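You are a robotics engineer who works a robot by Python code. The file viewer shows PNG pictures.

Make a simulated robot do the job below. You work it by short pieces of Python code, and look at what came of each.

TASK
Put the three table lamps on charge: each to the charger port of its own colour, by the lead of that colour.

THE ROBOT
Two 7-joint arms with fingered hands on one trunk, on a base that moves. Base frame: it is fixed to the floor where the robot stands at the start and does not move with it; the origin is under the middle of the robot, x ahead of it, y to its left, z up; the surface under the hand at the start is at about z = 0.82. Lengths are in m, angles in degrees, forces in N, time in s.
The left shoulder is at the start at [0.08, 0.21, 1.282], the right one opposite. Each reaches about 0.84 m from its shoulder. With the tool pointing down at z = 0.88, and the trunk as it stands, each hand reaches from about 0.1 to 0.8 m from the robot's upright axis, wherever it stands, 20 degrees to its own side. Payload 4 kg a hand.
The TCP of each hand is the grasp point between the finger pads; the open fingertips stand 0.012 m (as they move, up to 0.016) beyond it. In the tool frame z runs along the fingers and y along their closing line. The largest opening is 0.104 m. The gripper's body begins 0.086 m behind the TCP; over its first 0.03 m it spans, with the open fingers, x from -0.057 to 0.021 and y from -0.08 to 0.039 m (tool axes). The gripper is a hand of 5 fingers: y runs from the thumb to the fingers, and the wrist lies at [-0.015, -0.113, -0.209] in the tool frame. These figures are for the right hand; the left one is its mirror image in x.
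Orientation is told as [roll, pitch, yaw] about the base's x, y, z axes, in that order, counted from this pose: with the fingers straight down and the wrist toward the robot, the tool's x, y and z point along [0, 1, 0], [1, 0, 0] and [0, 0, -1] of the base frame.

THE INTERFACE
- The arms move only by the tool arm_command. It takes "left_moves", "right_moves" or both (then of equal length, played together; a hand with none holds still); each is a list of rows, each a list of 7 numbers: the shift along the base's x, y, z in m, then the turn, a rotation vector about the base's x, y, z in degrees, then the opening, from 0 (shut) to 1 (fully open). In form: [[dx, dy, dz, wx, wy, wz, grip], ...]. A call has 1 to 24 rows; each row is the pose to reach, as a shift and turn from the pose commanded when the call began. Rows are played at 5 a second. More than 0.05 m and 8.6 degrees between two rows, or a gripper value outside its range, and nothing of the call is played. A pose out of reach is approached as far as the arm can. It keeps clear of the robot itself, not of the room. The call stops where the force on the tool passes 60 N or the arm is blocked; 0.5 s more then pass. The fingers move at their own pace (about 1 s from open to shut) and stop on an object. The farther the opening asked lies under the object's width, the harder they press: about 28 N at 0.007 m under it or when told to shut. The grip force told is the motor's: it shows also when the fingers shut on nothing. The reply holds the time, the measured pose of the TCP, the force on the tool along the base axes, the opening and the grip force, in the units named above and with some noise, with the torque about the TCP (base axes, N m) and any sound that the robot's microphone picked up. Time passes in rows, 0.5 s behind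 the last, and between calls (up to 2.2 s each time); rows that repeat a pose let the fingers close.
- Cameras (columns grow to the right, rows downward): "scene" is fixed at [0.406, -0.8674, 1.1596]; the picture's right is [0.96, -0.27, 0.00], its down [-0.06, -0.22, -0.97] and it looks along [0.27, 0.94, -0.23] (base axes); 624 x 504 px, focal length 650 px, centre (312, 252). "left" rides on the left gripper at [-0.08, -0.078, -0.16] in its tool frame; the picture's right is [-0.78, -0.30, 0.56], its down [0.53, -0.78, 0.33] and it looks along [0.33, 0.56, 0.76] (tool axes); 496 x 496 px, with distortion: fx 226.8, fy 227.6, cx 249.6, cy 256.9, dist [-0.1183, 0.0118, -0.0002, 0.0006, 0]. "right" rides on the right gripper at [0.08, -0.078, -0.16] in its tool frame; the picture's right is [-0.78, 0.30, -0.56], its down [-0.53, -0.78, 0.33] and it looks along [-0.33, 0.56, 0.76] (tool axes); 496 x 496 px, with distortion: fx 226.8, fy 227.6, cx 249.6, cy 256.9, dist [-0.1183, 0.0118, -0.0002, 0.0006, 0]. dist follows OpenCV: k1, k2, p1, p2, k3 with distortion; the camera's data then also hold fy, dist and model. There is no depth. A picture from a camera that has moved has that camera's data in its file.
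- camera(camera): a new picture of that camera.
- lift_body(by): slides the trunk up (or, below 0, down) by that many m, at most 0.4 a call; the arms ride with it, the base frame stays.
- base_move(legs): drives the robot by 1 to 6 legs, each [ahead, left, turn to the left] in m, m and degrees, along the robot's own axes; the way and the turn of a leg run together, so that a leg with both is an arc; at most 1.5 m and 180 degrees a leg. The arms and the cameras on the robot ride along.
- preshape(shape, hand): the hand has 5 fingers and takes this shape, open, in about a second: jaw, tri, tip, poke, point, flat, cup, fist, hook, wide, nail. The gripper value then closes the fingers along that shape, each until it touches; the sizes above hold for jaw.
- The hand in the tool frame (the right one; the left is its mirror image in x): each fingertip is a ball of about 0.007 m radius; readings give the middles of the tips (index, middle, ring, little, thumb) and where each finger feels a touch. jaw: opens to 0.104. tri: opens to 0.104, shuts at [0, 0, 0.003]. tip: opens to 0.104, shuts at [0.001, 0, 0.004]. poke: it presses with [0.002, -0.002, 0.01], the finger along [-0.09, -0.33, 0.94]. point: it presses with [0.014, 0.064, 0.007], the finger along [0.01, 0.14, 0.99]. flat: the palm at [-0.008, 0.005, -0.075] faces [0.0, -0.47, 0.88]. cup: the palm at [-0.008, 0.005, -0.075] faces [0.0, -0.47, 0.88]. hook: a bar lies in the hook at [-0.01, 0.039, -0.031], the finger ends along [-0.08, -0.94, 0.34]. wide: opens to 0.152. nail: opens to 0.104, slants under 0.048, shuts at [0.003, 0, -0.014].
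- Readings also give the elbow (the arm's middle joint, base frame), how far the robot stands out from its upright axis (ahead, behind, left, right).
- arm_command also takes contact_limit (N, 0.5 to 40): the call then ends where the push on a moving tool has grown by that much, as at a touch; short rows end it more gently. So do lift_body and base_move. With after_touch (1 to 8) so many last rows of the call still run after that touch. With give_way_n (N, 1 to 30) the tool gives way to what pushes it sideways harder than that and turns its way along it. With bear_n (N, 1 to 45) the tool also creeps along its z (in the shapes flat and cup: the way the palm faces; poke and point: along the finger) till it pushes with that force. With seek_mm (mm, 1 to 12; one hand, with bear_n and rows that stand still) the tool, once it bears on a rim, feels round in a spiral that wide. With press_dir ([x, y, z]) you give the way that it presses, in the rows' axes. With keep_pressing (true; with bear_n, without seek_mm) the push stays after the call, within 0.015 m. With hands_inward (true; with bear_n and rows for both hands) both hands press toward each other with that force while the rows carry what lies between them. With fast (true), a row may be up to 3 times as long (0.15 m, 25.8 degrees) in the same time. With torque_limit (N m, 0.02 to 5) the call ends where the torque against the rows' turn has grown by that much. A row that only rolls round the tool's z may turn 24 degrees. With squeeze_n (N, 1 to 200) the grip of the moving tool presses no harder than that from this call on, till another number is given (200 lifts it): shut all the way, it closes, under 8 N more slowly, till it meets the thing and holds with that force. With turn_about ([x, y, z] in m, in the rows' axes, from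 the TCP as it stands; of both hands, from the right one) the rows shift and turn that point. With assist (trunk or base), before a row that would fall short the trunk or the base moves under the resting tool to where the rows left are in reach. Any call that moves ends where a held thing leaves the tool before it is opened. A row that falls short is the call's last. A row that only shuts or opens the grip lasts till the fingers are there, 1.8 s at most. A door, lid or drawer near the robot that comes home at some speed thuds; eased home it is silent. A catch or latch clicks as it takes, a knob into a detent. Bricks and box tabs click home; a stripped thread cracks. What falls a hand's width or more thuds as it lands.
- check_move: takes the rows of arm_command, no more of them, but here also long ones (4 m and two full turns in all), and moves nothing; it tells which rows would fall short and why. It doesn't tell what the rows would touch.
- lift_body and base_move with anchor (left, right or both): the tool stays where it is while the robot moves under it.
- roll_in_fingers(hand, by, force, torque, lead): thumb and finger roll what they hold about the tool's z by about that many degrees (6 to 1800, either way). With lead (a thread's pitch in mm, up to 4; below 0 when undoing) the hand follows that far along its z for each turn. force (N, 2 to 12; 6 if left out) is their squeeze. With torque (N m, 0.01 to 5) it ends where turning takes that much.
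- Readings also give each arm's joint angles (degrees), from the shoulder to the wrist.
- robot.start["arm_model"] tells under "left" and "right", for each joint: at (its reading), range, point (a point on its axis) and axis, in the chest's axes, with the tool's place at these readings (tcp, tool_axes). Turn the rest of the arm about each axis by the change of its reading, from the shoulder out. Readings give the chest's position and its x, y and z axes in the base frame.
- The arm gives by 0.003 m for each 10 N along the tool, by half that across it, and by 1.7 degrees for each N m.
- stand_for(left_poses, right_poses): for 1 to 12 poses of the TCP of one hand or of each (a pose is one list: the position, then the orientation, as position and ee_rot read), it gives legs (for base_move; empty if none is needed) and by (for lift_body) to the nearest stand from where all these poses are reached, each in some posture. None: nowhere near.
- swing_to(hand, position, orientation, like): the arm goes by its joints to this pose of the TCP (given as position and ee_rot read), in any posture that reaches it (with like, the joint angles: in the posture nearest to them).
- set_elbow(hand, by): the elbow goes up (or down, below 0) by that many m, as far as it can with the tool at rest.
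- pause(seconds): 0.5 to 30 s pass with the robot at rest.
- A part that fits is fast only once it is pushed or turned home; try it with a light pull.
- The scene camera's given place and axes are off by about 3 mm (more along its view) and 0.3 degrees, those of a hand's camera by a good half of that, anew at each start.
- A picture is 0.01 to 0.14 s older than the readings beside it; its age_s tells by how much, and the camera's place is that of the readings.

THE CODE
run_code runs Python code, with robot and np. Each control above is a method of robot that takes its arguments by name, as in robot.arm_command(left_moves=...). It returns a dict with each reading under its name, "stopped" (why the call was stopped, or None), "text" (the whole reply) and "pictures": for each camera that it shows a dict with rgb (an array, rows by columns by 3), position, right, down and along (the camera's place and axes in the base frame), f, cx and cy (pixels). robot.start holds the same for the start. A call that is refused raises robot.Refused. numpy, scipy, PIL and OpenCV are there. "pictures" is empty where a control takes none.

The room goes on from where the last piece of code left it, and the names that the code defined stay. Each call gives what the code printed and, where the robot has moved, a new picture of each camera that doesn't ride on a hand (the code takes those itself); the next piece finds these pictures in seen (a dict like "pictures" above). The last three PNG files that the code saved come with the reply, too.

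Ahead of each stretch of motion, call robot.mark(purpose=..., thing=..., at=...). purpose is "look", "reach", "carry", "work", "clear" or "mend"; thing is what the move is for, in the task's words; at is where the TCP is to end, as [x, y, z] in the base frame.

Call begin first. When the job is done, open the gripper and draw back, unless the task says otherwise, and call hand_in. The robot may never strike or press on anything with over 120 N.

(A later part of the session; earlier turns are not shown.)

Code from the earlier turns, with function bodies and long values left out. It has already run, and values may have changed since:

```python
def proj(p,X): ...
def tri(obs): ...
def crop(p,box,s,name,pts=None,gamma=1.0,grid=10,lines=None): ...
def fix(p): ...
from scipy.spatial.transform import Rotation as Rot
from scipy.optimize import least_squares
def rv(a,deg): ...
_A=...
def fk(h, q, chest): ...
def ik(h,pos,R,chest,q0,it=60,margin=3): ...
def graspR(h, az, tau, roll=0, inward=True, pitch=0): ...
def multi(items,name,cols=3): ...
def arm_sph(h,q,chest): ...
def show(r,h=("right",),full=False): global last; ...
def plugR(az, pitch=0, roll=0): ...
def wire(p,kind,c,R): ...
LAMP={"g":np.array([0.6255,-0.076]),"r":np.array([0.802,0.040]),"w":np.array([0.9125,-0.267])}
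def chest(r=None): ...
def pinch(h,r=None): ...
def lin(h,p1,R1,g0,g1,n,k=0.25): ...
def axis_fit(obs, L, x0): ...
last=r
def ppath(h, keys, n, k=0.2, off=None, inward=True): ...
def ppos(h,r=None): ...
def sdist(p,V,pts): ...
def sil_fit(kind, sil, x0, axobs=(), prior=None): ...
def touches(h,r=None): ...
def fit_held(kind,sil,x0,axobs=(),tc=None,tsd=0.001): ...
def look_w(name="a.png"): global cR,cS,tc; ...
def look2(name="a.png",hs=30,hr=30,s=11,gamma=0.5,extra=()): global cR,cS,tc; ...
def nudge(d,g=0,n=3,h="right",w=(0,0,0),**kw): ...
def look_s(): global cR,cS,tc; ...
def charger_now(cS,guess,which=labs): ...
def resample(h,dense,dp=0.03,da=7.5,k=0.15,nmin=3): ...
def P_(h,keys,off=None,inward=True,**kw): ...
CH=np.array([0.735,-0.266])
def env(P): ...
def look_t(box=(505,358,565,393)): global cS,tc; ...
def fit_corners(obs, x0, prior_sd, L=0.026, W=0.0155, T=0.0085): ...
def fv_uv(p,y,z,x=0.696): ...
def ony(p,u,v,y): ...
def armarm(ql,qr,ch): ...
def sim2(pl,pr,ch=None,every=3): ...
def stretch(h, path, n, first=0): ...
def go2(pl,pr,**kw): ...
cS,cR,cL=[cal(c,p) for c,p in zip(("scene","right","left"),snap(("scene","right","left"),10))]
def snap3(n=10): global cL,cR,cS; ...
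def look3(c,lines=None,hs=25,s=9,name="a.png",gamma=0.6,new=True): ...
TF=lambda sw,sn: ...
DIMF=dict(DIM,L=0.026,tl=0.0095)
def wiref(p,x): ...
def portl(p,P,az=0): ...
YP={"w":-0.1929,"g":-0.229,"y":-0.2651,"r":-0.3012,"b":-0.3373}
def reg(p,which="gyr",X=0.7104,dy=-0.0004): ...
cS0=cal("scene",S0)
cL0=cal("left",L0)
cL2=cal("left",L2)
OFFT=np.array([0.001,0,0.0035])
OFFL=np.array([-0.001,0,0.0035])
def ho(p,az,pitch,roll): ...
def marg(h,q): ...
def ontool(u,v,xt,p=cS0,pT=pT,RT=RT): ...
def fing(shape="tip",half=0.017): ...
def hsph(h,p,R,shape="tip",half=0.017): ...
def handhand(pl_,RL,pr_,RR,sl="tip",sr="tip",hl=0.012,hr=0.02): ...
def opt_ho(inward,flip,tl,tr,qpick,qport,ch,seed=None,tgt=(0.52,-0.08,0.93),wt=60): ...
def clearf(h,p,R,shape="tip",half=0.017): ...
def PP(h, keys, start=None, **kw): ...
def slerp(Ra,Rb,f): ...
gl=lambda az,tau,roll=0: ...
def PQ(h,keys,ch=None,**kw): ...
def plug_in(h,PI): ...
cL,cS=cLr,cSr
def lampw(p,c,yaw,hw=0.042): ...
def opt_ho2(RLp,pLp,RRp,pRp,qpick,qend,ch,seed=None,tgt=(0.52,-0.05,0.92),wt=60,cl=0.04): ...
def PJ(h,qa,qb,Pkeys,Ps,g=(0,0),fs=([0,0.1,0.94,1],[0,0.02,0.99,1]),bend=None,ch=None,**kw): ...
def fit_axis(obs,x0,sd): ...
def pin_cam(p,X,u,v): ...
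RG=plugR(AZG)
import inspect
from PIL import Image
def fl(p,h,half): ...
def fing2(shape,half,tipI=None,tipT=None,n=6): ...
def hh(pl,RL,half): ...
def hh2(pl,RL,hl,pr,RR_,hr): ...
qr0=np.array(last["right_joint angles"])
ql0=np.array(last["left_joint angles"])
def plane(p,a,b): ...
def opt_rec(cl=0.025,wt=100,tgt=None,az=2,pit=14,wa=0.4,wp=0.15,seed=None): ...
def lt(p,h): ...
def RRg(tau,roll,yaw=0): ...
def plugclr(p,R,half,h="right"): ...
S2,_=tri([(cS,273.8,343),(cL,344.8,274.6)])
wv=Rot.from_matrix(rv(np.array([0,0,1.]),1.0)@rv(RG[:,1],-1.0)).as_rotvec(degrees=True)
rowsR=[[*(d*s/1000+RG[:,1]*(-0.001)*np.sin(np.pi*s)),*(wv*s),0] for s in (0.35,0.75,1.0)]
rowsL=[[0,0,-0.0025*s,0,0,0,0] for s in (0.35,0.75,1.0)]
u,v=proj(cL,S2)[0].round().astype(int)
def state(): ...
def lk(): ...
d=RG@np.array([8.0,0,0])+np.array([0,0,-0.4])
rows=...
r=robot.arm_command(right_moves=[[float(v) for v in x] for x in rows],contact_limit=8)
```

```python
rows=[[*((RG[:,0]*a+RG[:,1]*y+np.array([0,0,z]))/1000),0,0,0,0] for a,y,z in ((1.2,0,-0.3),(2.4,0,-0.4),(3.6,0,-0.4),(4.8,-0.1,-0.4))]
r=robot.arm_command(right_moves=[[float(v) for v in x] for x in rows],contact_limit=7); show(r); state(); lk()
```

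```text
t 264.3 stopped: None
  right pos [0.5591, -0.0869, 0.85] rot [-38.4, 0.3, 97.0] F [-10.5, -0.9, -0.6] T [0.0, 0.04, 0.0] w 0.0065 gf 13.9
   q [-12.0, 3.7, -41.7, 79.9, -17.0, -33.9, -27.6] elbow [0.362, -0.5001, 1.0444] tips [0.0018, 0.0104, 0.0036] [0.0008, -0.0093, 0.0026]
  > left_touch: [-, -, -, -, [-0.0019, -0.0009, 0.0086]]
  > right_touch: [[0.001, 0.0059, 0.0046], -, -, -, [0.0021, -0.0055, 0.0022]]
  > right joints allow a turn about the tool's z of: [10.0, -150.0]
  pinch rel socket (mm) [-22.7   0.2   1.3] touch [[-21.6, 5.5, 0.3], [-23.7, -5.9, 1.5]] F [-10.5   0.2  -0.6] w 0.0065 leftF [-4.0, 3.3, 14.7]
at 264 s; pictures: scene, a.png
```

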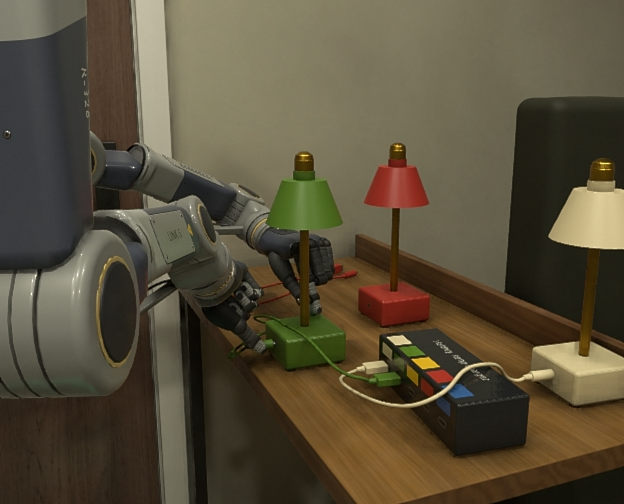

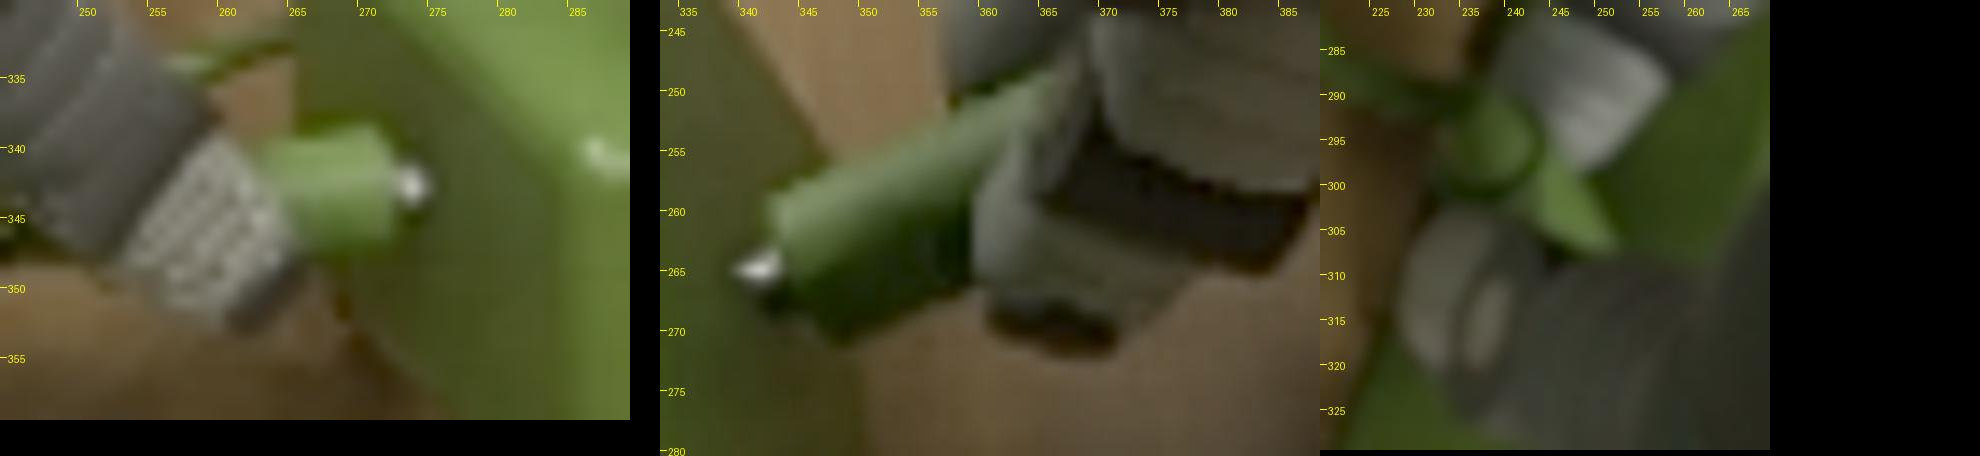

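```python
rows=[[*((RG[:,0]*a+RG[:,1]*y+np.array([0,0,z]))/1000),0,0,0,0] for a,y,z in ((1.1,-0.1,-0.1),(2.2,-0.2,-0.1),(3.2,-0.3,-0.1))]
r=robot.arm_command(right_moves=[[float(v) for v in x] for x in rows],contact_limit=5); show(r); state(); lk()
```

```text
t 265.3 stopped: None
  right pos [0.5617, -0.0862, 0.8491] rot [-38.4, 0.3, 97.0] F [-8.8, 1.4, -0.4] T [0.01, 0.05, 0.05] w 0.0064 gf 13.0
   q [-11.8, 4.0, -41.5, 79.5, -16.4, -33.7, -28.2] elbow [0.3637, -0.4997, 1.0428] tips [0.0018, 0.0104, 0.0036] [0.0008, -0.0093, 0.0026]
  > left_touch: [-, -, -, -, [-0.0021, -0.0008, 0.0072]]
  > right_touch: [[0.0014, 0.0061, 0.0054], -, -, -, [0.0024, -0.0052, 0.0026]]
  > right joints allow a turn about the tool's z of: [10.0, -150.0]
  > heard: snap
  pinch rel socket (mm) [-20.    0.6   0.4] touch [[-18.7, 6.2, -1.5], [-21.1, -5.2, 0.1]] F [-8.6  2.3 -0.4] w 0.0064 leftF [-3.2, 2.8, 14.7]
at 265 s; pictures: scene, a.png
```

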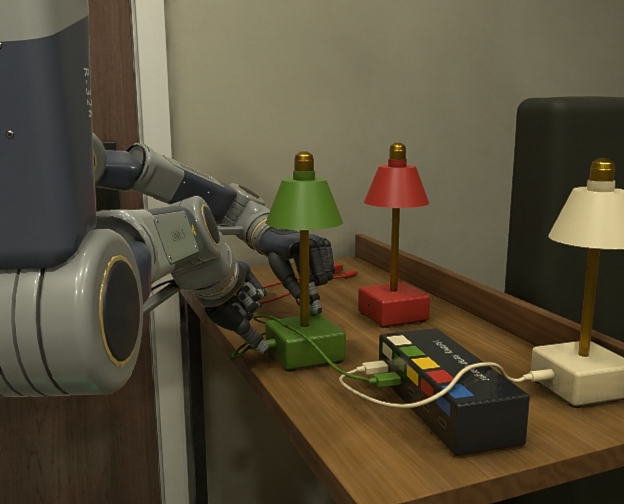

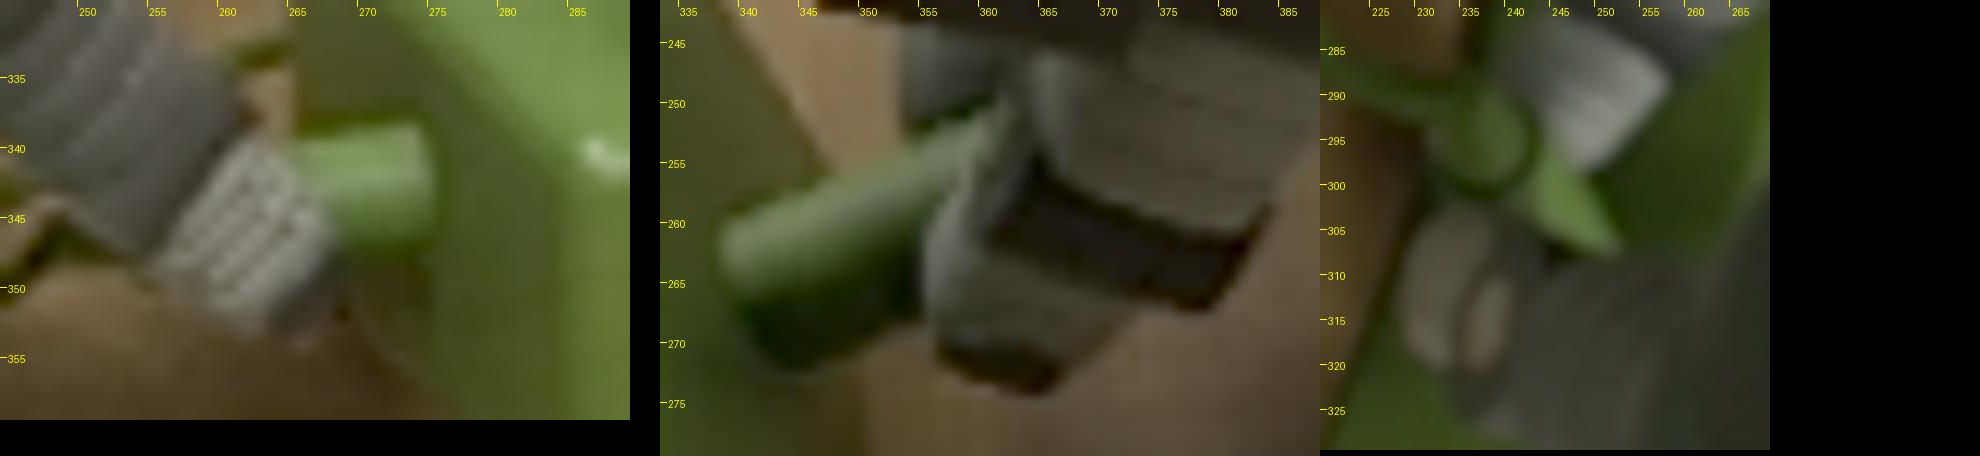

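```python
rows=[[*((RG[:,0]*a+RG[:,1]*y+np.array([0,0,z]))/1000),0,0,0,0] for a,y,z in ((-3,0.6,-0.3),(-6,1.2,-0.7),(-8.2,1.5,-0.9),(-8.2,1.5,-0.9),(-8.2,1.5,-0.9))]
r=robot.arm_command(right_moves=[[float(v) for v in x] for x in rows]); show(r); state(); lk()
```

```text
t 266.4 stopped: None
  right pos [0.5604, -0.0866, 0.8491] rot [-38.7, 0.1, 96.6] F [1.2, 0.7, -0.3] T [0.04, -0.01, -0.01] w 0.007 gf 12.6
   q [-12.4, 3.8, -41.6, 79.5, -18.4, -33.6, -26.2] elbow [0.3609, -0.5006, 1.0429] tips [0.0018, 0.0104, 0.0036] [-0.0001, -0.0111, 0.0024]
  > left_touch: [-, -, -, -, [-0.003, -0.0009, 0.0067]]
  > right_touch: [[0.0013, 0.0066, 0.004], -, -, -, [-0.0006, -0.0056, 0.0035]]
  > right joints allow a turn about the tool's z of: [10.0, -140.0]
  pinch rel socket (mm) [-21.   -0.5   0.8] touch [[-20.8, 6.4, -0.3], [-19.5, -5.8, 1.3]] F [ 1.3  0.6 -0.3] w 0.007 leftF [-4.3, 4.2, 14.7]
at 266 s; pictures: scene, a.png
```

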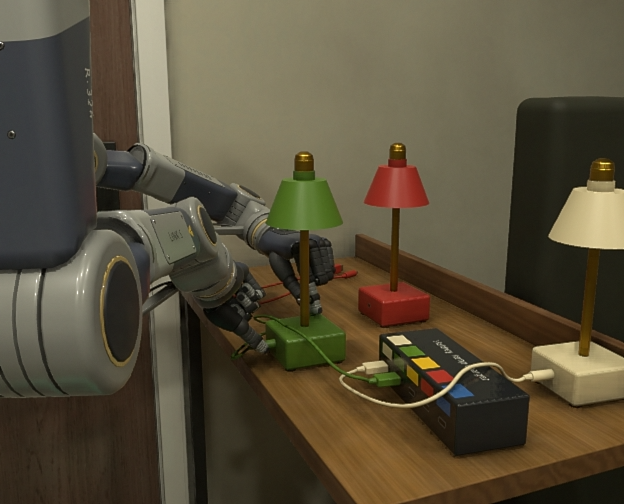

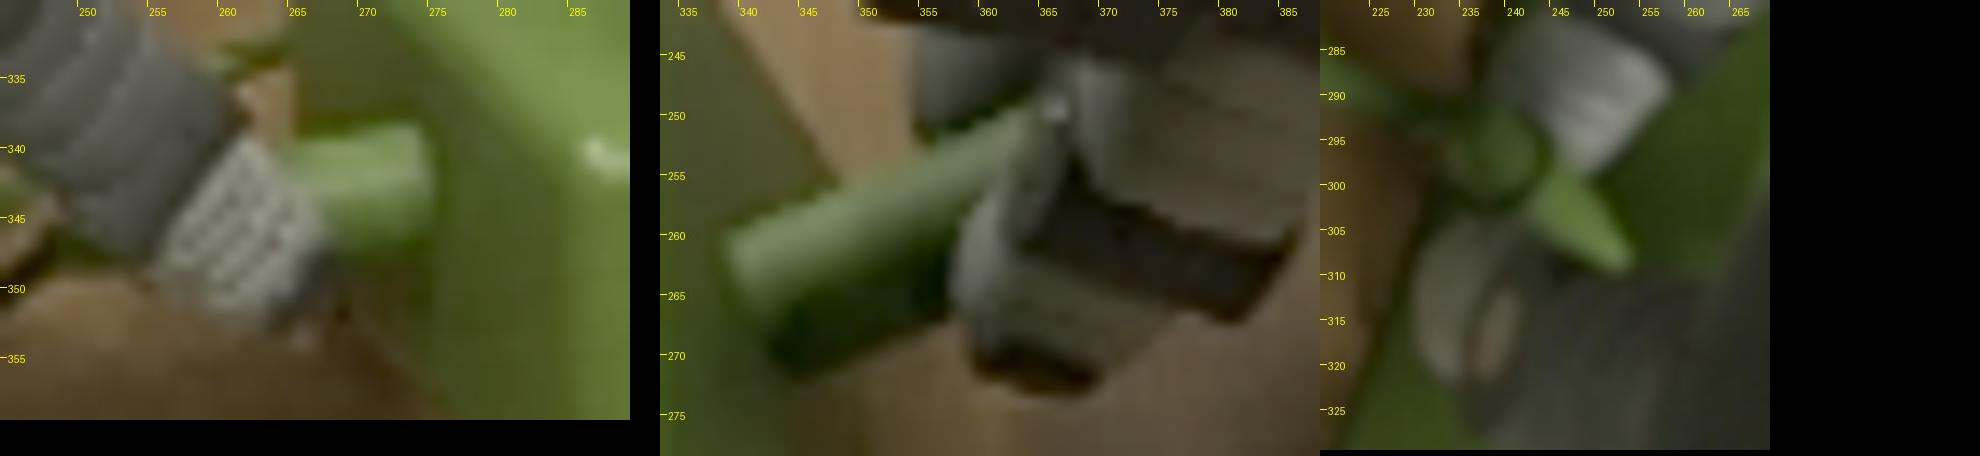

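```python
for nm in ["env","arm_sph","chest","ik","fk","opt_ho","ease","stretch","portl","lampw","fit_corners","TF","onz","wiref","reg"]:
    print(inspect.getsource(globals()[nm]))
show(last,("left","right"),True)
print({k:last[k] for k in last if k.startswith(("chest","stands"))})
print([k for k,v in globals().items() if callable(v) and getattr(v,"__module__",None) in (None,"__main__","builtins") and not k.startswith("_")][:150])
```

```text
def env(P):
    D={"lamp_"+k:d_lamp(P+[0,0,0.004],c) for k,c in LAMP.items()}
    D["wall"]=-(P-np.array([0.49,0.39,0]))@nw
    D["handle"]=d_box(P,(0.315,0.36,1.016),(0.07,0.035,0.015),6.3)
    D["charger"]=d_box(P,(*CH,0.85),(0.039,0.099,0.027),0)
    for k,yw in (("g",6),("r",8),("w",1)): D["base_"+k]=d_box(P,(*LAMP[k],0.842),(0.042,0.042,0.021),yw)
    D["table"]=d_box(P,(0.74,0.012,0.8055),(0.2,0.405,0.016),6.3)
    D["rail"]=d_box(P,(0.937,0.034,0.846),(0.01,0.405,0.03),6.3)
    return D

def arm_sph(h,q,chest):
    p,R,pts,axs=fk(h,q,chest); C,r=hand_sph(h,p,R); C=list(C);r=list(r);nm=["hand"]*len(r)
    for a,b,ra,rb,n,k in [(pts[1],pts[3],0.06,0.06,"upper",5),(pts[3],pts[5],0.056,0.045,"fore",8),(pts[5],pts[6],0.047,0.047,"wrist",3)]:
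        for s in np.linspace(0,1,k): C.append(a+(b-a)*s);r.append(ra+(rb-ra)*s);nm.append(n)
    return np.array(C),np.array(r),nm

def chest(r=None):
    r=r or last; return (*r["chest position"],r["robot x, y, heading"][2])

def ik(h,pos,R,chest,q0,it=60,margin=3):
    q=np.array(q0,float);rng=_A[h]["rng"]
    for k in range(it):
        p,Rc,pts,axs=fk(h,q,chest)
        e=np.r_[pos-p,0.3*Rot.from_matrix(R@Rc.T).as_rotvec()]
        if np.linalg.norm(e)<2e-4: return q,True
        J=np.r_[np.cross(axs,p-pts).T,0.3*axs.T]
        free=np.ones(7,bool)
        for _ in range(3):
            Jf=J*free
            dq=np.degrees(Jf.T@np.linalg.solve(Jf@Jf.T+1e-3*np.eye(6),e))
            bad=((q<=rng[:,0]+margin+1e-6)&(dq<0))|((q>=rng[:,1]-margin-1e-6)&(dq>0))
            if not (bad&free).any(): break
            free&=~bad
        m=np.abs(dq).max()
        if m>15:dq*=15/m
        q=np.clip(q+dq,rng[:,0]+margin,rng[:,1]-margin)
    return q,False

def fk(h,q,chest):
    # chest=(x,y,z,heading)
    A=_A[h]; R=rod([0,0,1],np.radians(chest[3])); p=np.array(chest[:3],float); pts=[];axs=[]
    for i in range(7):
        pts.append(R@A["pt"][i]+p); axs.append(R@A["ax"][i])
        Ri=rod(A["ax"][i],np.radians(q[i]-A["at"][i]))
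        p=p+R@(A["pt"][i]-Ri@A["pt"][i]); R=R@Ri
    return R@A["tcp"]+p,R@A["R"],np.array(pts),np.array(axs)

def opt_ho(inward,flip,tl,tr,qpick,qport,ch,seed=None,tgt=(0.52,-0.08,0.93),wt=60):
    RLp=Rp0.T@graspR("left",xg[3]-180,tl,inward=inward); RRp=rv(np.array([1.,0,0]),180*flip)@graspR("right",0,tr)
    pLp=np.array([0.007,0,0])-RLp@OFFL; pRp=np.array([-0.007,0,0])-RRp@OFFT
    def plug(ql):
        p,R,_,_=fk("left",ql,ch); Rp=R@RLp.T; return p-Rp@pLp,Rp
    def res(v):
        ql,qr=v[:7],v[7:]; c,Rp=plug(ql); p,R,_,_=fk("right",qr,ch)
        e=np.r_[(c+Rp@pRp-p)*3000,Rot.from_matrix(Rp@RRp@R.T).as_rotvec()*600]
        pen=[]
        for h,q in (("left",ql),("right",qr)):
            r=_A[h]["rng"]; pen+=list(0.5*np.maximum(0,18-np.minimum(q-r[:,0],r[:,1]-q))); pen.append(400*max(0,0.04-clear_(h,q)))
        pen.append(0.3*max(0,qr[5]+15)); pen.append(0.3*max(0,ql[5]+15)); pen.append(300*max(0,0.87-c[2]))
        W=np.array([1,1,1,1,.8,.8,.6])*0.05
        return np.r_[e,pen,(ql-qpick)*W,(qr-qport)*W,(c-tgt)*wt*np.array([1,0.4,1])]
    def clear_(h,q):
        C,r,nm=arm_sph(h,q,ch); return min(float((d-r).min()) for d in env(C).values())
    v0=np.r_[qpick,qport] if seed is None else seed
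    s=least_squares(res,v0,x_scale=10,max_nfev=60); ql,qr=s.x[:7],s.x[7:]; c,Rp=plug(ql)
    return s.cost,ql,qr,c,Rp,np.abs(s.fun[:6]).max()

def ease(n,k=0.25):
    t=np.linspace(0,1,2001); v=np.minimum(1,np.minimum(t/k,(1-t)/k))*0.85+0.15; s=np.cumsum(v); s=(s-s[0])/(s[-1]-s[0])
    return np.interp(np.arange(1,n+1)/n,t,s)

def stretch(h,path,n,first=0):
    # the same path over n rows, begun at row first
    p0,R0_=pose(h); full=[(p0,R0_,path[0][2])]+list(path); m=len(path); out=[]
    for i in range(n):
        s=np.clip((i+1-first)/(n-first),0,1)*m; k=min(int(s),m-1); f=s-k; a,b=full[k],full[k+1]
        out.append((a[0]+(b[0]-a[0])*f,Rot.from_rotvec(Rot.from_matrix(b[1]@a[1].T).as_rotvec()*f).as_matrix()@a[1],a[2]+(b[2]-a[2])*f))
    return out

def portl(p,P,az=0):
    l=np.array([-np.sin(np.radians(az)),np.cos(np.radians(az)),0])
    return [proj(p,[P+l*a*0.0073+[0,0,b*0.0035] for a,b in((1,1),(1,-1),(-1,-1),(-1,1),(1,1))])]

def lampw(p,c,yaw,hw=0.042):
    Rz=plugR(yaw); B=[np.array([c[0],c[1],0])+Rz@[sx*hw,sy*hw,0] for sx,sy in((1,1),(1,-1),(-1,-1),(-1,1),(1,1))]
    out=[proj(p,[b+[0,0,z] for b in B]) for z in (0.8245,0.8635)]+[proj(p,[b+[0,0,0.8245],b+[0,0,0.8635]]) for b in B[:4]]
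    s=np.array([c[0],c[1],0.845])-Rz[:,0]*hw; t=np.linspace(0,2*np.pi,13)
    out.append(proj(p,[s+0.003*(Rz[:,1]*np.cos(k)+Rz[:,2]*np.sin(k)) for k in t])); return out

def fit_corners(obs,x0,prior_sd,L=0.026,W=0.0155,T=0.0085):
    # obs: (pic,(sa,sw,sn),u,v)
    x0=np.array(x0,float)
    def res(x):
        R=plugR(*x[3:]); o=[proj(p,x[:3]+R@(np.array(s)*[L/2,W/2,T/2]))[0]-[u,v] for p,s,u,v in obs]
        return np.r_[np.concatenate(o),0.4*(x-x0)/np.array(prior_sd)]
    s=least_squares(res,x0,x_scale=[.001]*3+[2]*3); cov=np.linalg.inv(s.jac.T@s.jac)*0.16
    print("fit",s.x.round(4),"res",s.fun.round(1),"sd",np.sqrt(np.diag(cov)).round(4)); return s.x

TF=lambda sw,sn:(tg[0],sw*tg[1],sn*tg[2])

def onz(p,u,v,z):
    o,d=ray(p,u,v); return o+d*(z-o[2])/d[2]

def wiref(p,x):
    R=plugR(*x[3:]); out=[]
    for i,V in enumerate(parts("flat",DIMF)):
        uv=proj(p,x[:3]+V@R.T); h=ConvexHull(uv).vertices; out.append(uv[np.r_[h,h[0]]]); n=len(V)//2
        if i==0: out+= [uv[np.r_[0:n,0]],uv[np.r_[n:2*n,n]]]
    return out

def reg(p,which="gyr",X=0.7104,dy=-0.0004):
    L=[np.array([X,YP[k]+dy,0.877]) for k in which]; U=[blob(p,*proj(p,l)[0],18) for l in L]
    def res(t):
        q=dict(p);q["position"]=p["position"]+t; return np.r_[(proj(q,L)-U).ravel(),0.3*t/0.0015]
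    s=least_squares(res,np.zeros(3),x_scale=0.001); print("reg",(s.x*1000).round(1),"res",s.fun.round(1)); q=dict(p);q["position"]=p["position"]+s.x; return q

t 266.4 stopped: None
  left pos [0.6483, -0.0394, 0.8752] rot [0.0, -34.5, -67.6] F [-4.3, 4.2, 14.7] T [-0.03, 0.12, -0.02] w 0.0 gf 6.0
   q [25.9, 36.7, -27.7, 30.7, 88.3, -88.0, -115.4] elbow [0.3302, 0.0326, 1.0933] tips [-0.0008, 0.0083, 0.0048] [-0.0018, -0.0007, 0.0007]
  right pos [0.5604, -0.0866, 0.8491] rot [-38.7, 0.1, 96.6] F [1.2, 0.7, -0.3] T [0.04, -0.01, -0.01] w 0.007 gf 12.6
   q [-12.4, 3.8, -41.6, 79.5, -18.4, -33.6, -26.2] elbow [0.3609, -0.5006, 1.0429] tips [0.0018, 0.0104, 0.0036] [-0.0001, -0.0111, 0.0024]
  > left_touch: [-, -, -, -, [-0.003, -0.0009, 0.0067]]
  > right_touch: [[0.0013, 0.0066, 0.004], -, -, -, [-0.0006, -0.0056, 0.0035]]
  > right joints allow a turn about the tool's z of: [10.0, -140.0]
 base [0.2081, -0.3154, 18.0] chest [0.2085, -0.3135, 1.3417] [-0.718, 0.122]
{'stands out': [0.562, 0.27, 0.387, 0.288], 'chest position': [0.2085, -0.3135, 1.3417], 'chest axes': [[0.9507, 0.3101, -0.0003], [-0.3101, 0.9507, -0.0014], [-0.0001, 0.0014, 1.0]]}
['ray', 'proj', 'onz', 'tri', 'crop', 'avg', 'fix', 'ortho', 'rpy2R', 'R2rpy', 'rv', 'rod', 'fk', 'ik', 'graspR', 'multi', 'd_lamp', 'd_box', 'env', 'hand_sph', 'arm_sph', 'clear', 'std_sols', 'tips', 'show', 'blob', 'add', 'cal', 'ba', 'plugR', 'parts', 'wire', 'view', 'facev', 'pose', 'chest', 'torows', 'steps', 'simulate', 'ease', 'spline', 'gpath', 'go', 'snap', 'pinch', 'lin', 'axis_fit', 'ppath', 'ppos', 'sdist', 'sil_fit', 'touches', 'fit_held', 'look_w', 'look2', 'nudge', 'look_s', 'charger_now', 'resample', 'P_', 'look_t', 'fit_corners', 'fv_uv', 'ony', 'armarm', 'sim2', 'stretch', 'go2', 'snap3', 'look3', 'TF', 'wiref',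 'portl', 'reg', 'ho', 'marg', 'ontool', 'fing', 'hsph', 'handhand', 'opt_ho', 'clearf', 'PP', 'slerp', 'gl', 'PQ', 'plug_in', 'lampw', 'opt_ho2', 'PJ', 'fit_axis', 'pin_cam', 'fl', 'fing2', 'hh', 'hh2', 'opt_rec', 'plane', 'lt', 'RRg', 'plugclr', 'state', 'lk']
at 266 s; pictures: none, as the robot has not moved
```

```python
P=np.array([0.805,0.296,0.829])
for nm,p in (("S0",cS0),("L0",cL0),("L2",cL2)): print(nm,np.round(p["position"],3),proj(p,P))
def bx(p,h): 
    u,v=proj(p,P)[0].round().astype(int); return (int(u-h),int(v-h*0.7),int(u+h),int(v+h*0.7))
multi([(cS0,bx(cS0,24),13,dict(gamma=0.7)),(cL0,bx(cL0,24),13,dict(gamma=0.6)),(cL2,bx(cL2,24),13,dict(gamma=0.6))],"a.png",3)
Image.fromarray(cS0["rgb"]).resize((1248,1008),Image.LANCZOS).crop((380,480,800,700)).resize((1680,880),Image.BICUBIC).save("b.png")
print(LAMP,CH,DIMF)
```

```text
S0 [ 0.408 -0.868  1.157] [[341.6743 271.206 ]]
L0 [0.375 0.182 1.232] [[252.4594 203.0427]]
L2 [ 0.508 -0.027  1.294] [[240.9065 246.8691]]
{'g': array([ 0.6255, -0.076 ]), 'r': array([0.802, 0.04 ]), 'w': array([ 0.9125, -0.267 ])} [ 0.735 -0.266] {'L': 0.026, 'W': 0.0155, 'T': 0.0085, 'D': 0.0113, 'tl': 0.0095, 'sr': 0.007}
at 266 s; pictures: a.png, b.png
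```

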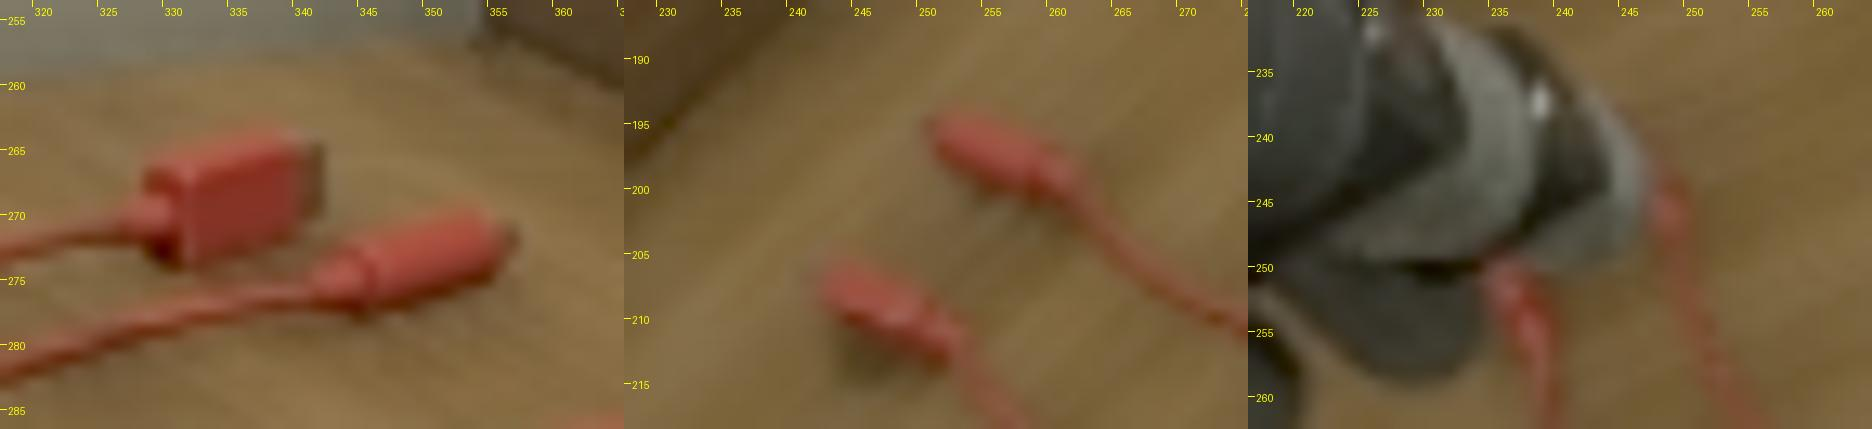

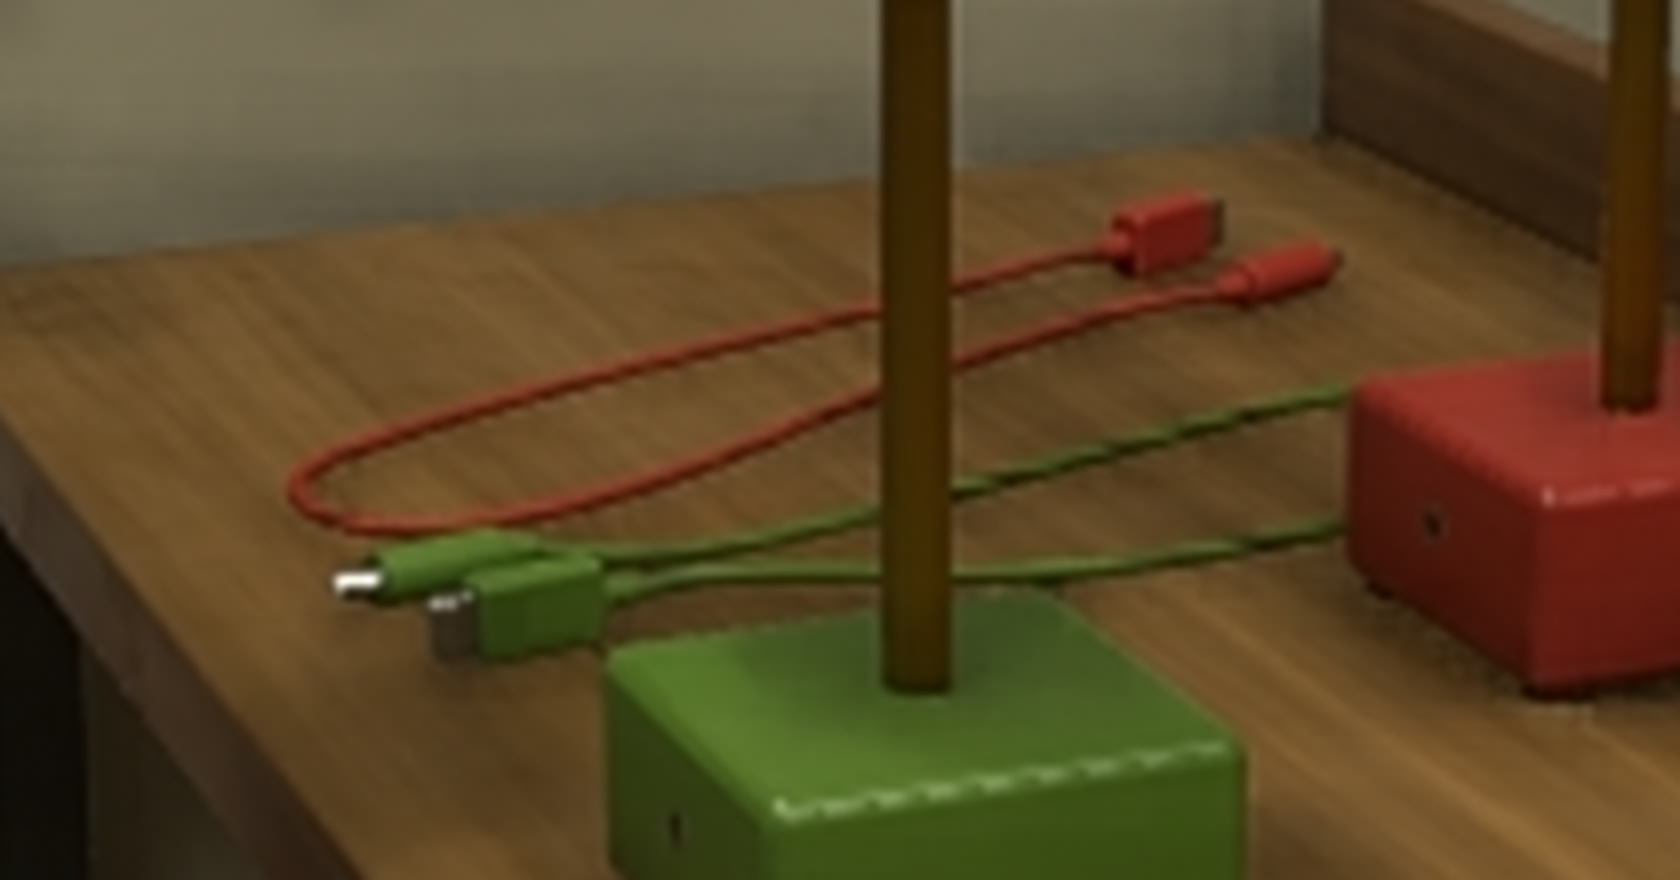

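```python
# roll 90: w -> up, n -> right (toward the scene camera)
xf=fit_corners([(cS0,(-1,1,1),331.8,267.5),(cS0,(-1,-1,1),331.8,274.2),(cS0,(1,1,1),340.3,264.8),(cS0,(1,-1,1),340.3,271.7),(cS0,(-1,1,-1),328.6,266.4),(cL0,(0,0,0),246.8,208.9)],[0.796,0.312,0.8293,22,0,90],[.01,.01,.0005,10,1,1])
print(tri([(cS0,350,273),(cL0,255.3,197.5)]))
xr=np.r_[tri([(cS0,350,273),(cL0,255.3,197.5)])[0],22,0,0]
multi([(p,bx(p,24),13,dict(gamma=0.7,lines=wiref(p,xf)+wire(p,"round",xr[:3],plugR(22)))) for p in (cS0,cL0)],"a.png",2)
```

```text
fit [ 0.7968  0.3156  0.829  30.9366  0.4604 90.1725] res [ 0.1 -0.6  0.   0.3  0.2 -0.4  0.1  0.2  0.  -0.3  0.7  0.8  0.   0.1
 -0.2  0.4  0.2  0.1] sd [0.0005 0.001  0.0004 2.1308 0.8368 0.9527]
(array([0.8174, 0.2831, 0.8274]), [0.5, 0.5])
at 266 s; pictures: a.png
```

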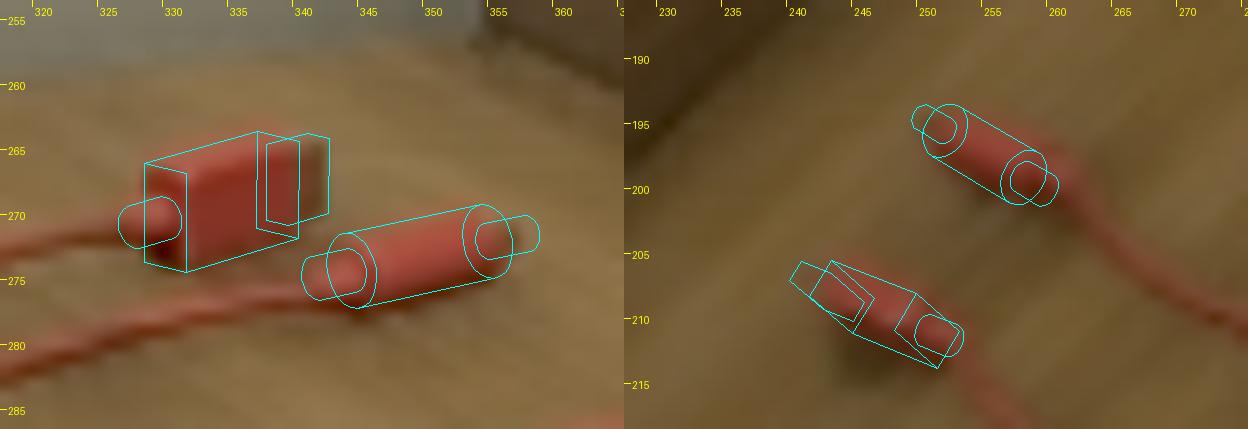

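```python
def clr(h,q,ch):
    C,r,nm=arm_sph(h,q,ch); D=env(C); 
    return min((float((d-r).min()),k,nm[int((d-r).argmin())]) for k,d in D.items())
def best(h,p,R,ch,seeds=None,cl=0.035,qref=None):
    out=[]
    seeds=seeds or [[10,40,q3,60,q5,-70,q7] for q3,q5 in((-60,60),(-10,0),(-60,-40)) for q7 in (-120,0,120)]
    rng=_A[h]["rng"]
    for s0 in seeds:
        q,ok=ik(h,p,R,ch,np.array(s0,float),it=30)
        if not ok or q[5]>5: continue
        if any(np.abs(q-o[1]).max()<40 for o in out): continue
        def res(q):
            pp,RR_,_,_=fk(h,q,ch)
            return np.r_[(p-pp)*3000,Rot.from_matrix(R@RR_.T).as_rotvec()*600,0.5*np.maximum(0,15-np.minimum(q-rng[:,0],rng[:,1]-q)),400*max(0,cl-clr(h,q,ch)[0]),0.01*(q-(s0 if qref is None else qref))]
        s=least_squares(res,q,x_scale=10,max_nfev=25); out.append((s.cost,s.x))
    return sorted(out,key=lambda o:o[0])
AZF=29; aF=plugR(AZF)[:,0]; pinF=np.array([0.797,0.3156,0.8305])+aF*0.007
import time; t0=time.time()
for ch_ in ((0.225,-0.23,1.34,15),(0.235,-0.17,1.28,15),(0.24,-0.1,1.28,10)):
    print("stand",ch_)
    for inward,roll in ((False,0),(True,-20)):
        for tau in (-25,-10,5,20):
            R=graspR("left",AZF,tau,roll,inward); b=best("left",pinF-R@OFFL,R,ch_)
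            print("  ",inward,tau,[(round(c),q.round().tolist(),round(clr("left",q,ch_)[0],3),clr("left",q,ch_)[1]) for c,q in b[:2]])
print(time.time()-t0)
```

```text
stand (0.225, -0.23, 1.34, 15)
   False -25 []
   False -10 []
   False 5 []
   False 20 []
   True -25 []
   True -10 []
   True 5 []
   True 20 []
stand (0.235, -0.17, 1.28, 15)
   False -25 []
   False -10 []
   False 5 []
   False 20 []
   True -25 []
   True -10 []
   True 5 []
   True 20 []
stand (0.24, -0.1, 1.28, 10)
   False -25 []
   False -10 []
   False 5 []
   False 20 [(1, [0.0, 47.0, -12.0, 32.0, -33.0, -82.0, 129.0], 0.037, 'table'), (1, [11.0, 54.0, -58.0, 32.0, 4.0, -85.0, 140.0], 0.037, 'table')]
   True -25 []
   True -10 []
   True 5 []
   True 20 [(1074, [36.0, 50.0, -29.0, 20.0, 88.0, -69.0, -125.0], -0.079, 'wall'), (1074, [24.0, 50.0, 28.0, 20.0, 40.0, -77.0, -129.0], -0.079, 'wall')]
7.664602041244507
at 266 s; pictures: none, as the robot has not moved
```

```python
print(robot.start["chest position"], fk("left",ql0,chest())[2][[1,3,5]].round(3), fk("right",qr0,chest())[2][1].round(3))
# base clearance to the table's front edge: legs, top overhang
def edge_d(x,y): # distance of base axis from the table's front edge
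    n=np.array([-np.cos(np.radians(6.3)),-np.sin(np.radians(6.3))]); return (np.array([x,y])-[0.49,0.39])@n
print(edge_d(0.208,-0.315),edge_d(0.24,-0.1))
for ch_ in ((0.225,-0.23,1.2,15),(0.23,-0.15,1.2,10),(0.225,-0.08,1.22,0),(0.22,-0.03,1.25,0),(0.22,-0.03,1.25,-10)):
    print("stand",ch_,round(edge_d(*ch_[:2]),3))
    for inward,roll in ((False,0),(False,12)):
        for tau in (-20,-5,10,25):
            R=graspR("left",AZF,tau,roll,inward); b=best("left",pinF-R@OFFL,R,ch_,seeds=[[0,47,-12,40,-33,-82,129],[11,54,-58,40,4,-85,140]])
            if b: print("  ",roll,tau,[(round(c),q.round().tolist(),round(clr("left",q,ch_)[0],3),clr("left",q,ch_)[1]) for c,q in b[:2]])
```

```text
[0.0032, -0.0004, 1.2816] [[ 0.216 -0.09   1.342]
 [ 0.314 -0.013  1.068]
 [ 0.494  0.222  1.015]] [ 0.346 -0.49   1.342]
0.35765967875754767 0.3022600512984071
stand (0.225, -0.23, 1.2, 15) 0.331
   0 25 [(1, [13.0, 65.0, -56.0, 22.0, 6.0, -75.0, 129.0], 0.031, 'table'), (1, [6.0, 61.0, -12.0, 22.0, -33.0, -73.0, 121.0], 0.031, 'table')]
   12 25 [(92, [1.0, 66.0, -18.0, 7.0, -40.0, -72.0, 130.0], 0.004, 'lamp_r'), (92, [3.0, 67.0, -60.0, 7.0, 0.0, -73.0, 132.0], 0.004, 'lamp_r')]
stand (0.23, -0.15, 1.2, 10) 0.318
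   0 10 [(0, [5.0, 62.0, -9.0, 23.0, -30.0, -89.0, 113.0], 0.046, 'table'), (0, [12.0, 66.0, -53.0, 23.0, 11.0, -90.0, 121.0], 0.046, 'table')]
   0 25 [(1, [6.0, 48.0, -12.0, 45.0, -34.0, -86.0, 120.0], 0.031, 'table'), (1, [21.0, 57.0, -58.0, 45.0, 2.0, -90.0, 135.0], 0.031, 'table')]
   12 25 [(78, [14.0, 59.0, -65.0, 35.0, -0.0, -92.0, 137.0], 0.004, 'lamp_r'), (78, [3.0, 51.0, -19.0, 35.0, -40.0, -88.0, 126.0], 0.004, 'lamp_r')]
stand (0.225, -0.08, 1.22, 0) 0.315
   0 -5 [(4, [10.0, 67.0, -6.0, 12.0, -28.0, -96.0, 110.0], 0.054, 'table'), (4, [14.0, 69.0, -48.0, 12.0, 14.0, -97.0, 114.0], 0.054, 'table')]
   0 10 [(0, [10.0, 49.0, -8.0, 42.0, -32.0, -98.0, 114.0], 0.046, 'table'), (0, [27.0, 59.0, -63.0, 42.0, 16.0, -100.0, 131.0], 0.046, 'table')]
   0 25 [(1, [10.0, 38.0, -10.0, 57.0, -38.0, -92.0, 123.0], 0.031, 'table'), (1, [31.0, 48.0, -59.0, 57.0, -2.0, -98.0, 140.0], 0.031, 'table')]
   12 10 [(7, [9.0, 55.0, -24.0, 29.0, -27.0, -100.0, 123.0], 0.026, 'lamp_r')]
   12 25 [(78, [8.0, 42.0, -17.0, 47.0, -43.0, -95.0, 128.0], 0.004, 'lamp_r'), (78, [22.0, 49.0, -56.0, 47.0, -12.0, -101.0, 139.0], 0.004, 'lamp_r')]
stand (0.22, -0.03, 1.25, 0) 0.314
   0 10 [(0, [4.0, 49.0, -8.0, 36.0, -30.0, -97.0, 122.0], 0.046, 'table'), (0, [17.0, 56.0, -54.0, 36.0, 9.0, -99.0, 134.0], 0.046, 'table')]
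   0 25 [(1, [4.0, 38.0, -11.0, 51.0, -37.0, -92.0, 132.0], 0.031, 'table'), (1, [23.0, 48.0, -59.0, 51.0, -2.0, -97.0, 147.0], 0.031, 'table')]
   12 10 [(7, [6.0, 61.0, -57.0, 17.0, 7.0, -98.0, 135.0], 0.026, 'lamp_r'), (7, [-0.0, 57.0, -13.0, 17.0, -34.0, -96.0, 129.0], 0.026, 'lamp_r')]
   12 25 [(78, [14.0, 52.0, -64.0, 38.0, -1.0, -100.0, 148.0], 0.004, 'lamp_r'), (78, [1.0, 43.0, -17.0, 38.0, -41.0, -95.0, 136.0], 0.004, 'lamp_r')]
stand (0.22, -0.03, 1.25, -10) 0.314
   0 -5 [(0, [13.0, 54.0, 13.0, 29.0, -44.0, -100.0, 107.0], 0.054, 'table'), (1, [31.0, 63.0, -70.0, 29.0, 32.0, -102.0, 125.0], 0.054, 'table')]
   0 10 [(0, [16.0, 41.0, -5.0, 50.0, -34.0, -100.0, 117.0], 0.046, 'table'), (1, [39.0, 53.0, -66.0, 50.0, 15.0, -103.0, 137.0], 0.042, 'wall')]
   0 25 [(1, [15.0, 31.0, -6.0, 62.0, -40.0, -93.0, 127.0], 0.031, 'table'), (1, [41.0, 41.0, -59.0, 62.0, -8.0, -100.0, 143.0], 0.031, 'table')]
   12 -5 [(14, [13.0, 63.0, -9.0, 7.0, -32.0, -99.0, 120.0], 0.048, 'lamp_r'), (14, [15.0, 64.0, -51.0, 7.0, 10.0, -100.0, 123.0], 0.049, 'rail')]
   12 10 [(7, [13.0, 45.0, -9.0, 38.0, -40.0, -101.0, 122.0], 0.026, 'lamp_r'), (10, [30.0, 58.0, -75.0, 38.0, 19.0, -105.0, 140.0], 0.026, 'lamp_r')]
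   12 25 [(78, [14.0, 35.0, -13.0, 52.0, -46.0, -97.0, 131.0], 0.004, 'lamp_r'), (79, [30.0, 41.0, -51.0, 52.0, -19.0, -103.0, 141.0], 0.004, 'lamp_r')]
at 266 s; pictures: none, as the robot has not moved
```

```python
ex=np.array([1.,0,0])
# plug frame as in the port: x to tip, y wide (left), z thin (up). left comes from +y (rolled -90), right from above
for tl in (-5,5,15):
    RLp_=rv(ex,-90)@graspR("left",0,tl,0,False)
    for al,ar in ((0.008,-0.007),(0.009,-0.008)):
        for tr in (28,36):
            R2=graspR("right",0,tr); 
            print(tl,al,tr,RLp_[:,2].round(2),hh2(np.array([al,0,0])-RLp_@OFFL,RLp_,0.010,np.array([ar,0,0])-R2@OFFT,R2,0.0135),hh2(np.array([al,0,0])-RLp_@OFFL,RLp_,0.010,np.array([ar,0,0])-R2@OFFT,R2,0.02))
```

```text
-5 0.008 28 [-0.09 -1.   -0.  ] [(5.6, 'thumb0', 'index0'), (0.8, 'thumb1', 'ring1')] [(7.4, 'thumb0', 'index0'), (0.8, 'thumb1', 'ring1')]
-5 0.008 36 [-0.09 -1.   -0.  ] [(5.6, 'thumb0', 'index0'), (5.2, 'thumb1', 'ring1')] [(7.6, 'thumb0', 'index0'), (2.6, 'mid2', 'index0')]
-5 0.009 28 [-0.09 -1.   -0.  ] [(7.0, 'thumb0', 'index0'), (1.9, 'thumb1', 'ring1')] [(8.9, 'thumb0', 'index0'), (1.9, 'thumb1', 'ring1')]
-5 0.009 36 [-0.09 -1.   -0.  ] [(7.0, 'thumb0', 'index0'), (6.6, 'thumb1', 'ring1')] [(8.9, 'thumb0', 'index0'), (3.5, 'ring2', 'index1')]
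5 0.008 28 [ 0.09 -1.   -0.  ] [(4.0, 'thumb0', 'index0'), (-2.0, 'thumb1', 'ring1')] [(5.1, 'thumb0', 'index0'), (-2.0, 'thumb1', 'ring1')]
5 0.008 36 [ 0.09 -1.   -0.  ] [(4.6, 'thumb0', 'index0'), (0.6, 'thumb1', 'ring1')] [(5.8, 'thumb0', 'index0'), (-1.5, 'mid2', 'index0')]
5 0.009 28 [ 0.09 -1.   -0.  ] [(5.7, 'thumb0', 'index0'), (-1.5, 'thumb1', 'ring1')] [(6.6, 'thumb0', 'index0'), (-1.5, 'thumb1', 'ring1')]
5 0.009 36 [ 0.09 -1.   -0.  ] [(6.0, 'thumb0', 'index0'), (1.6, 'thumb1', 'ring1')] [(7.3, 'thumb0', 'index0'), (-0.8, 'mid2', 'index0')]
15 0.008 28 [ 0.26 -0.97 -0.  ] [(1.5, 'thumb0', 'index0'), (-8.7, 'thumb1', 'mid1')] [(3.1, 'thumb0', 'index0'), (-8.7, 'thumb1', 'mid1')]
15 0.008 36 [ 0.26 -0.97 -0.  ] [(2.8, 'thumb0', 'index0'), (-4.3, 'thumb1', 'mid1')] [(3.9, 'thumb0', 'index0'), (-4.6, 'mid2', 'index0')]
15 0.009 28 [ 0.26 -0.97 -0.  ] [(3.1, 'thumb0', 'index0'), (-7.0, 'thumb1', 'mid1')] [(4.5, 'thumb0', 'index0'), (-7.0, 'thumb1', 'mid1')]
15 0.009 36 [ 0.26 -0.97 -0.  ] [(4.3, 'thumb0', 'index0'), (-2.6, 'thumb1', 'ring1')] [(5.2, 'thumb0', 'index0'), (-4.6, 'mid2', 'index0')]
at 266 s; pictures: none, as the robot has not moved
```

```python
def xat(y,d): return 0.49+(0.39-y)*np.tan(np.radians(6.3))-d/np.cos(np.radians(6.3))
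for y,hd,cz in ((0.02,-20,1.34),(0.02,-20,1.28),(-0.03,-15,1.28),(-0.03,-15,1.2),(-0.08,-10,1.2),(-0.08,-10,1.14),(-0.12,-10,1.14),(-0.08,0,1.14)):
    ch_=(xat(y,0.31),y,cz,hd); print("stand",np.round(ch_,3))
    for tau in (-15,-8):
        R=graspR("left",AZF,tau,0,False); b=best("left",pinF+aF*0.001-R@OFFL,R,ch_,seeds=[[0,47,-12,40,-33,-82,129],[11,54,-58,40,4,-85,140]])
        if b: print("  ",tau,[(round(c),q.round().tolist(),round(clr("left",q,ch_)[0],3),clr("left",q,ch_)[1]) for c,q in b[:2]])
```

```text
stand [  0.219   0.02    1.34  -20.   ]
   -8 [(1, [31.0, 54.0, -48.0, 15.0, 14.0, -92.0, 124.0], 0.053, 'table'), (1, [25.0, 52.0, -3.0, 15.0, -27.0, -91.0, 118.0], 0.053, 'table')]
stand [  0.219   0.02    1.28  -20.   ]
   -15 [(0, [20.0, 57.0, 27.0, 19.0, -54.0, -100.0, 106.0], 0.045, 'rail'), (1, [35.0, 61.0, -67.0, 19.0, 36.0, -102.0, 119.0], 0.045, 'rail')]
   -8 [(0, [16.0, 49.0, 25.0, 34.0, -52.0, -100.0, 106.0], 0.053, 'table'), (1, [42.0, 60.0, -77.0, 34.0, 39.0, -103.0, 130.0], 0.034, 'wall')]
stand [  0.224  -0.03    1.28  -15.   ]
   -8 [(0, [24.0, 52.0, -4.0, 27.0, -29.0, -100.0, 109.0], 0.053, 'table'), (0, [36.0, 58.0, -61.0, 27.0, 24.0, -100.0, 121.0], 0.053, 'table')]
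stand [  0.224  -0.03    1.2   -15.   ]
   -15 [(1, [12.0, 64.0, 51.0, 29.0, -79.0, -103.0, 92.0], 0.045, 'rail'), (6, [39.0, 74.0, -93.0, 29.0, 62.0, -107.0, 120.0], 0.045, 'rail')]
   -8 [(0, [7.0, 58.0, 48.0, 42.0, -76.0, -100.0, 91.0], 0.046, 'lamp_r'), (1, [43.0, 82.0, -116.0, 42.0, 82.0, -98.0, 132.0], 0.035, 'wall')]
stand [  0.23  -0.08   1.2  -10.  ]
   -15 [(1, [31.0, 76.0, -104.0, 16.0, 71.0, -101.0, 111.0], 0.045, 'rail'), (1, [18.0, 67.0, 32.0, 16.0, -63.0, -102.0, 96.0], 0.045, 'rail')]
   -8 [(0, [12.0, 60.0, 34.0, 33.0, -65.0, -100.0, 93.0], 0.05, 'lamp_r'), (3, [39.0, 71.0, -84.0, 33.0, 47.0, -104.0, 120.0], 0.053, 'table')]
stand [  0.23  -0.08   1.14 -10.  ]
   -15 [(1, [10.0, 75.0, 71.0, 27.0, -103.0, -100.0, 87.0], 0.037, 'lamp_r'), (1, [33.0, 89.0, -132.0, 27.0, 101.0, -101.0, 114.0], 0.045, 'rail')]
   -8 [(1, [40.0, 89.0, -117.0, 40.0, 85.0, -100.0, 125.0], 0.053, 'table'), (1, [8.0, 65.0, 46.0, 40.0, -79.0, -102.0, 85.0], 0.033, 'lamp_r')]
stand [  0.234  -0.12    1.14  -10.   ]
   -15 [(5, [21.0, 70.0, 29.0, 23.0, -64.0, -106.0, 86.0], 0.045, 'rail'), (5, [38.0, 81.0, -98.0, 23.0, 64.0, -106.0, 107.0], 0.045, 'rail')]
   -8 [(3, [45.0, 82.0, -99.0, 38.0, 64.0, -104.0, 118.0], 0.053, 'table'), (3, [17.0, 63.0, 29.0, 38.0, -63.0, -105.0, 85.0], 0.038, 'lamp_r')]
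stand [ 0.23 -0.08  1.14  0.  ]
   -8 [(1, [20.0, 86.0, -119.0, 22.0, 87.0, -100.0, 118.0], 0.053, 'table'), (3, [3.0, 71.0, 34.0, 22.0, -68.0, -104.0, 96.0], 0.053, 'table')]
at 266 s; pictures: none, as the robot has not moved
```

```python
PRp=np.array([0.6954,YP["r"],0.845])
for nm,p in (("S",cS),("R",cR),("L",cL)): print(nm,np.round(p["position"],3),proj(p,PRp))
crop(cS,(330,340,500,450),9,"s.png",gamma=0.6,lines=portl(cS,PRp))
Image.fromarray(cL["rgb"]).resize((992,992),Image.LANCZOS).save("l.png")
Image.fromarray(cR["rgb"]).resize((992,992),Image.LANCZOS).save("r.png")
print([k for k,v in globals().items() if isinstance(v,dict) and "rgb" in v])
```

```text
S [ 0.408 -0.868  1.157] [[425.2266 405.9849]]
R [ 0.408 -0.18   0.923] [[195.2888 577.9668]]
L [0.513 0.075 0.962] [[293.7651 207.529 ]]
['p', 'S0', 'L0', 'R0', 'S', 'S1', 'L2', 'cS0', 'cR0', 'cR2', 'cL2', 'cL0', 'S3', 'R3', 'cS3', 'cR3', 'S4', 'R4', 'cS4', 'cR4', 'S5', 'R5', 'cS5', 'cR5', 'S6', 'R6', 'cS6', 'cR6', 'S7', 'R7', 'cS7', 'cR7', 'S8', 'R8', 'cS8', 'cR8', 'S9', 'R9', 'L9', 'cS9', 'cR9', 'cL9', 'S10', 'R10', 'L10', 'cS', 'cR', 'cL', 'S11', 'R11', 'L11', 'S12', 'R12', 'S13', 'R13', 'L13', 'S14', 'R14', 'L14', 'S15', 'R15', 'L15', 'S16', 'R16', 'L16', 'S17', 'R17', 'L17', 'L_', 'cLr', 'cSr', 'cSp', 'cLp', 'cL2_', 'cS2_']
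at 266 s; pictures: s.png, l.png, r.png
```

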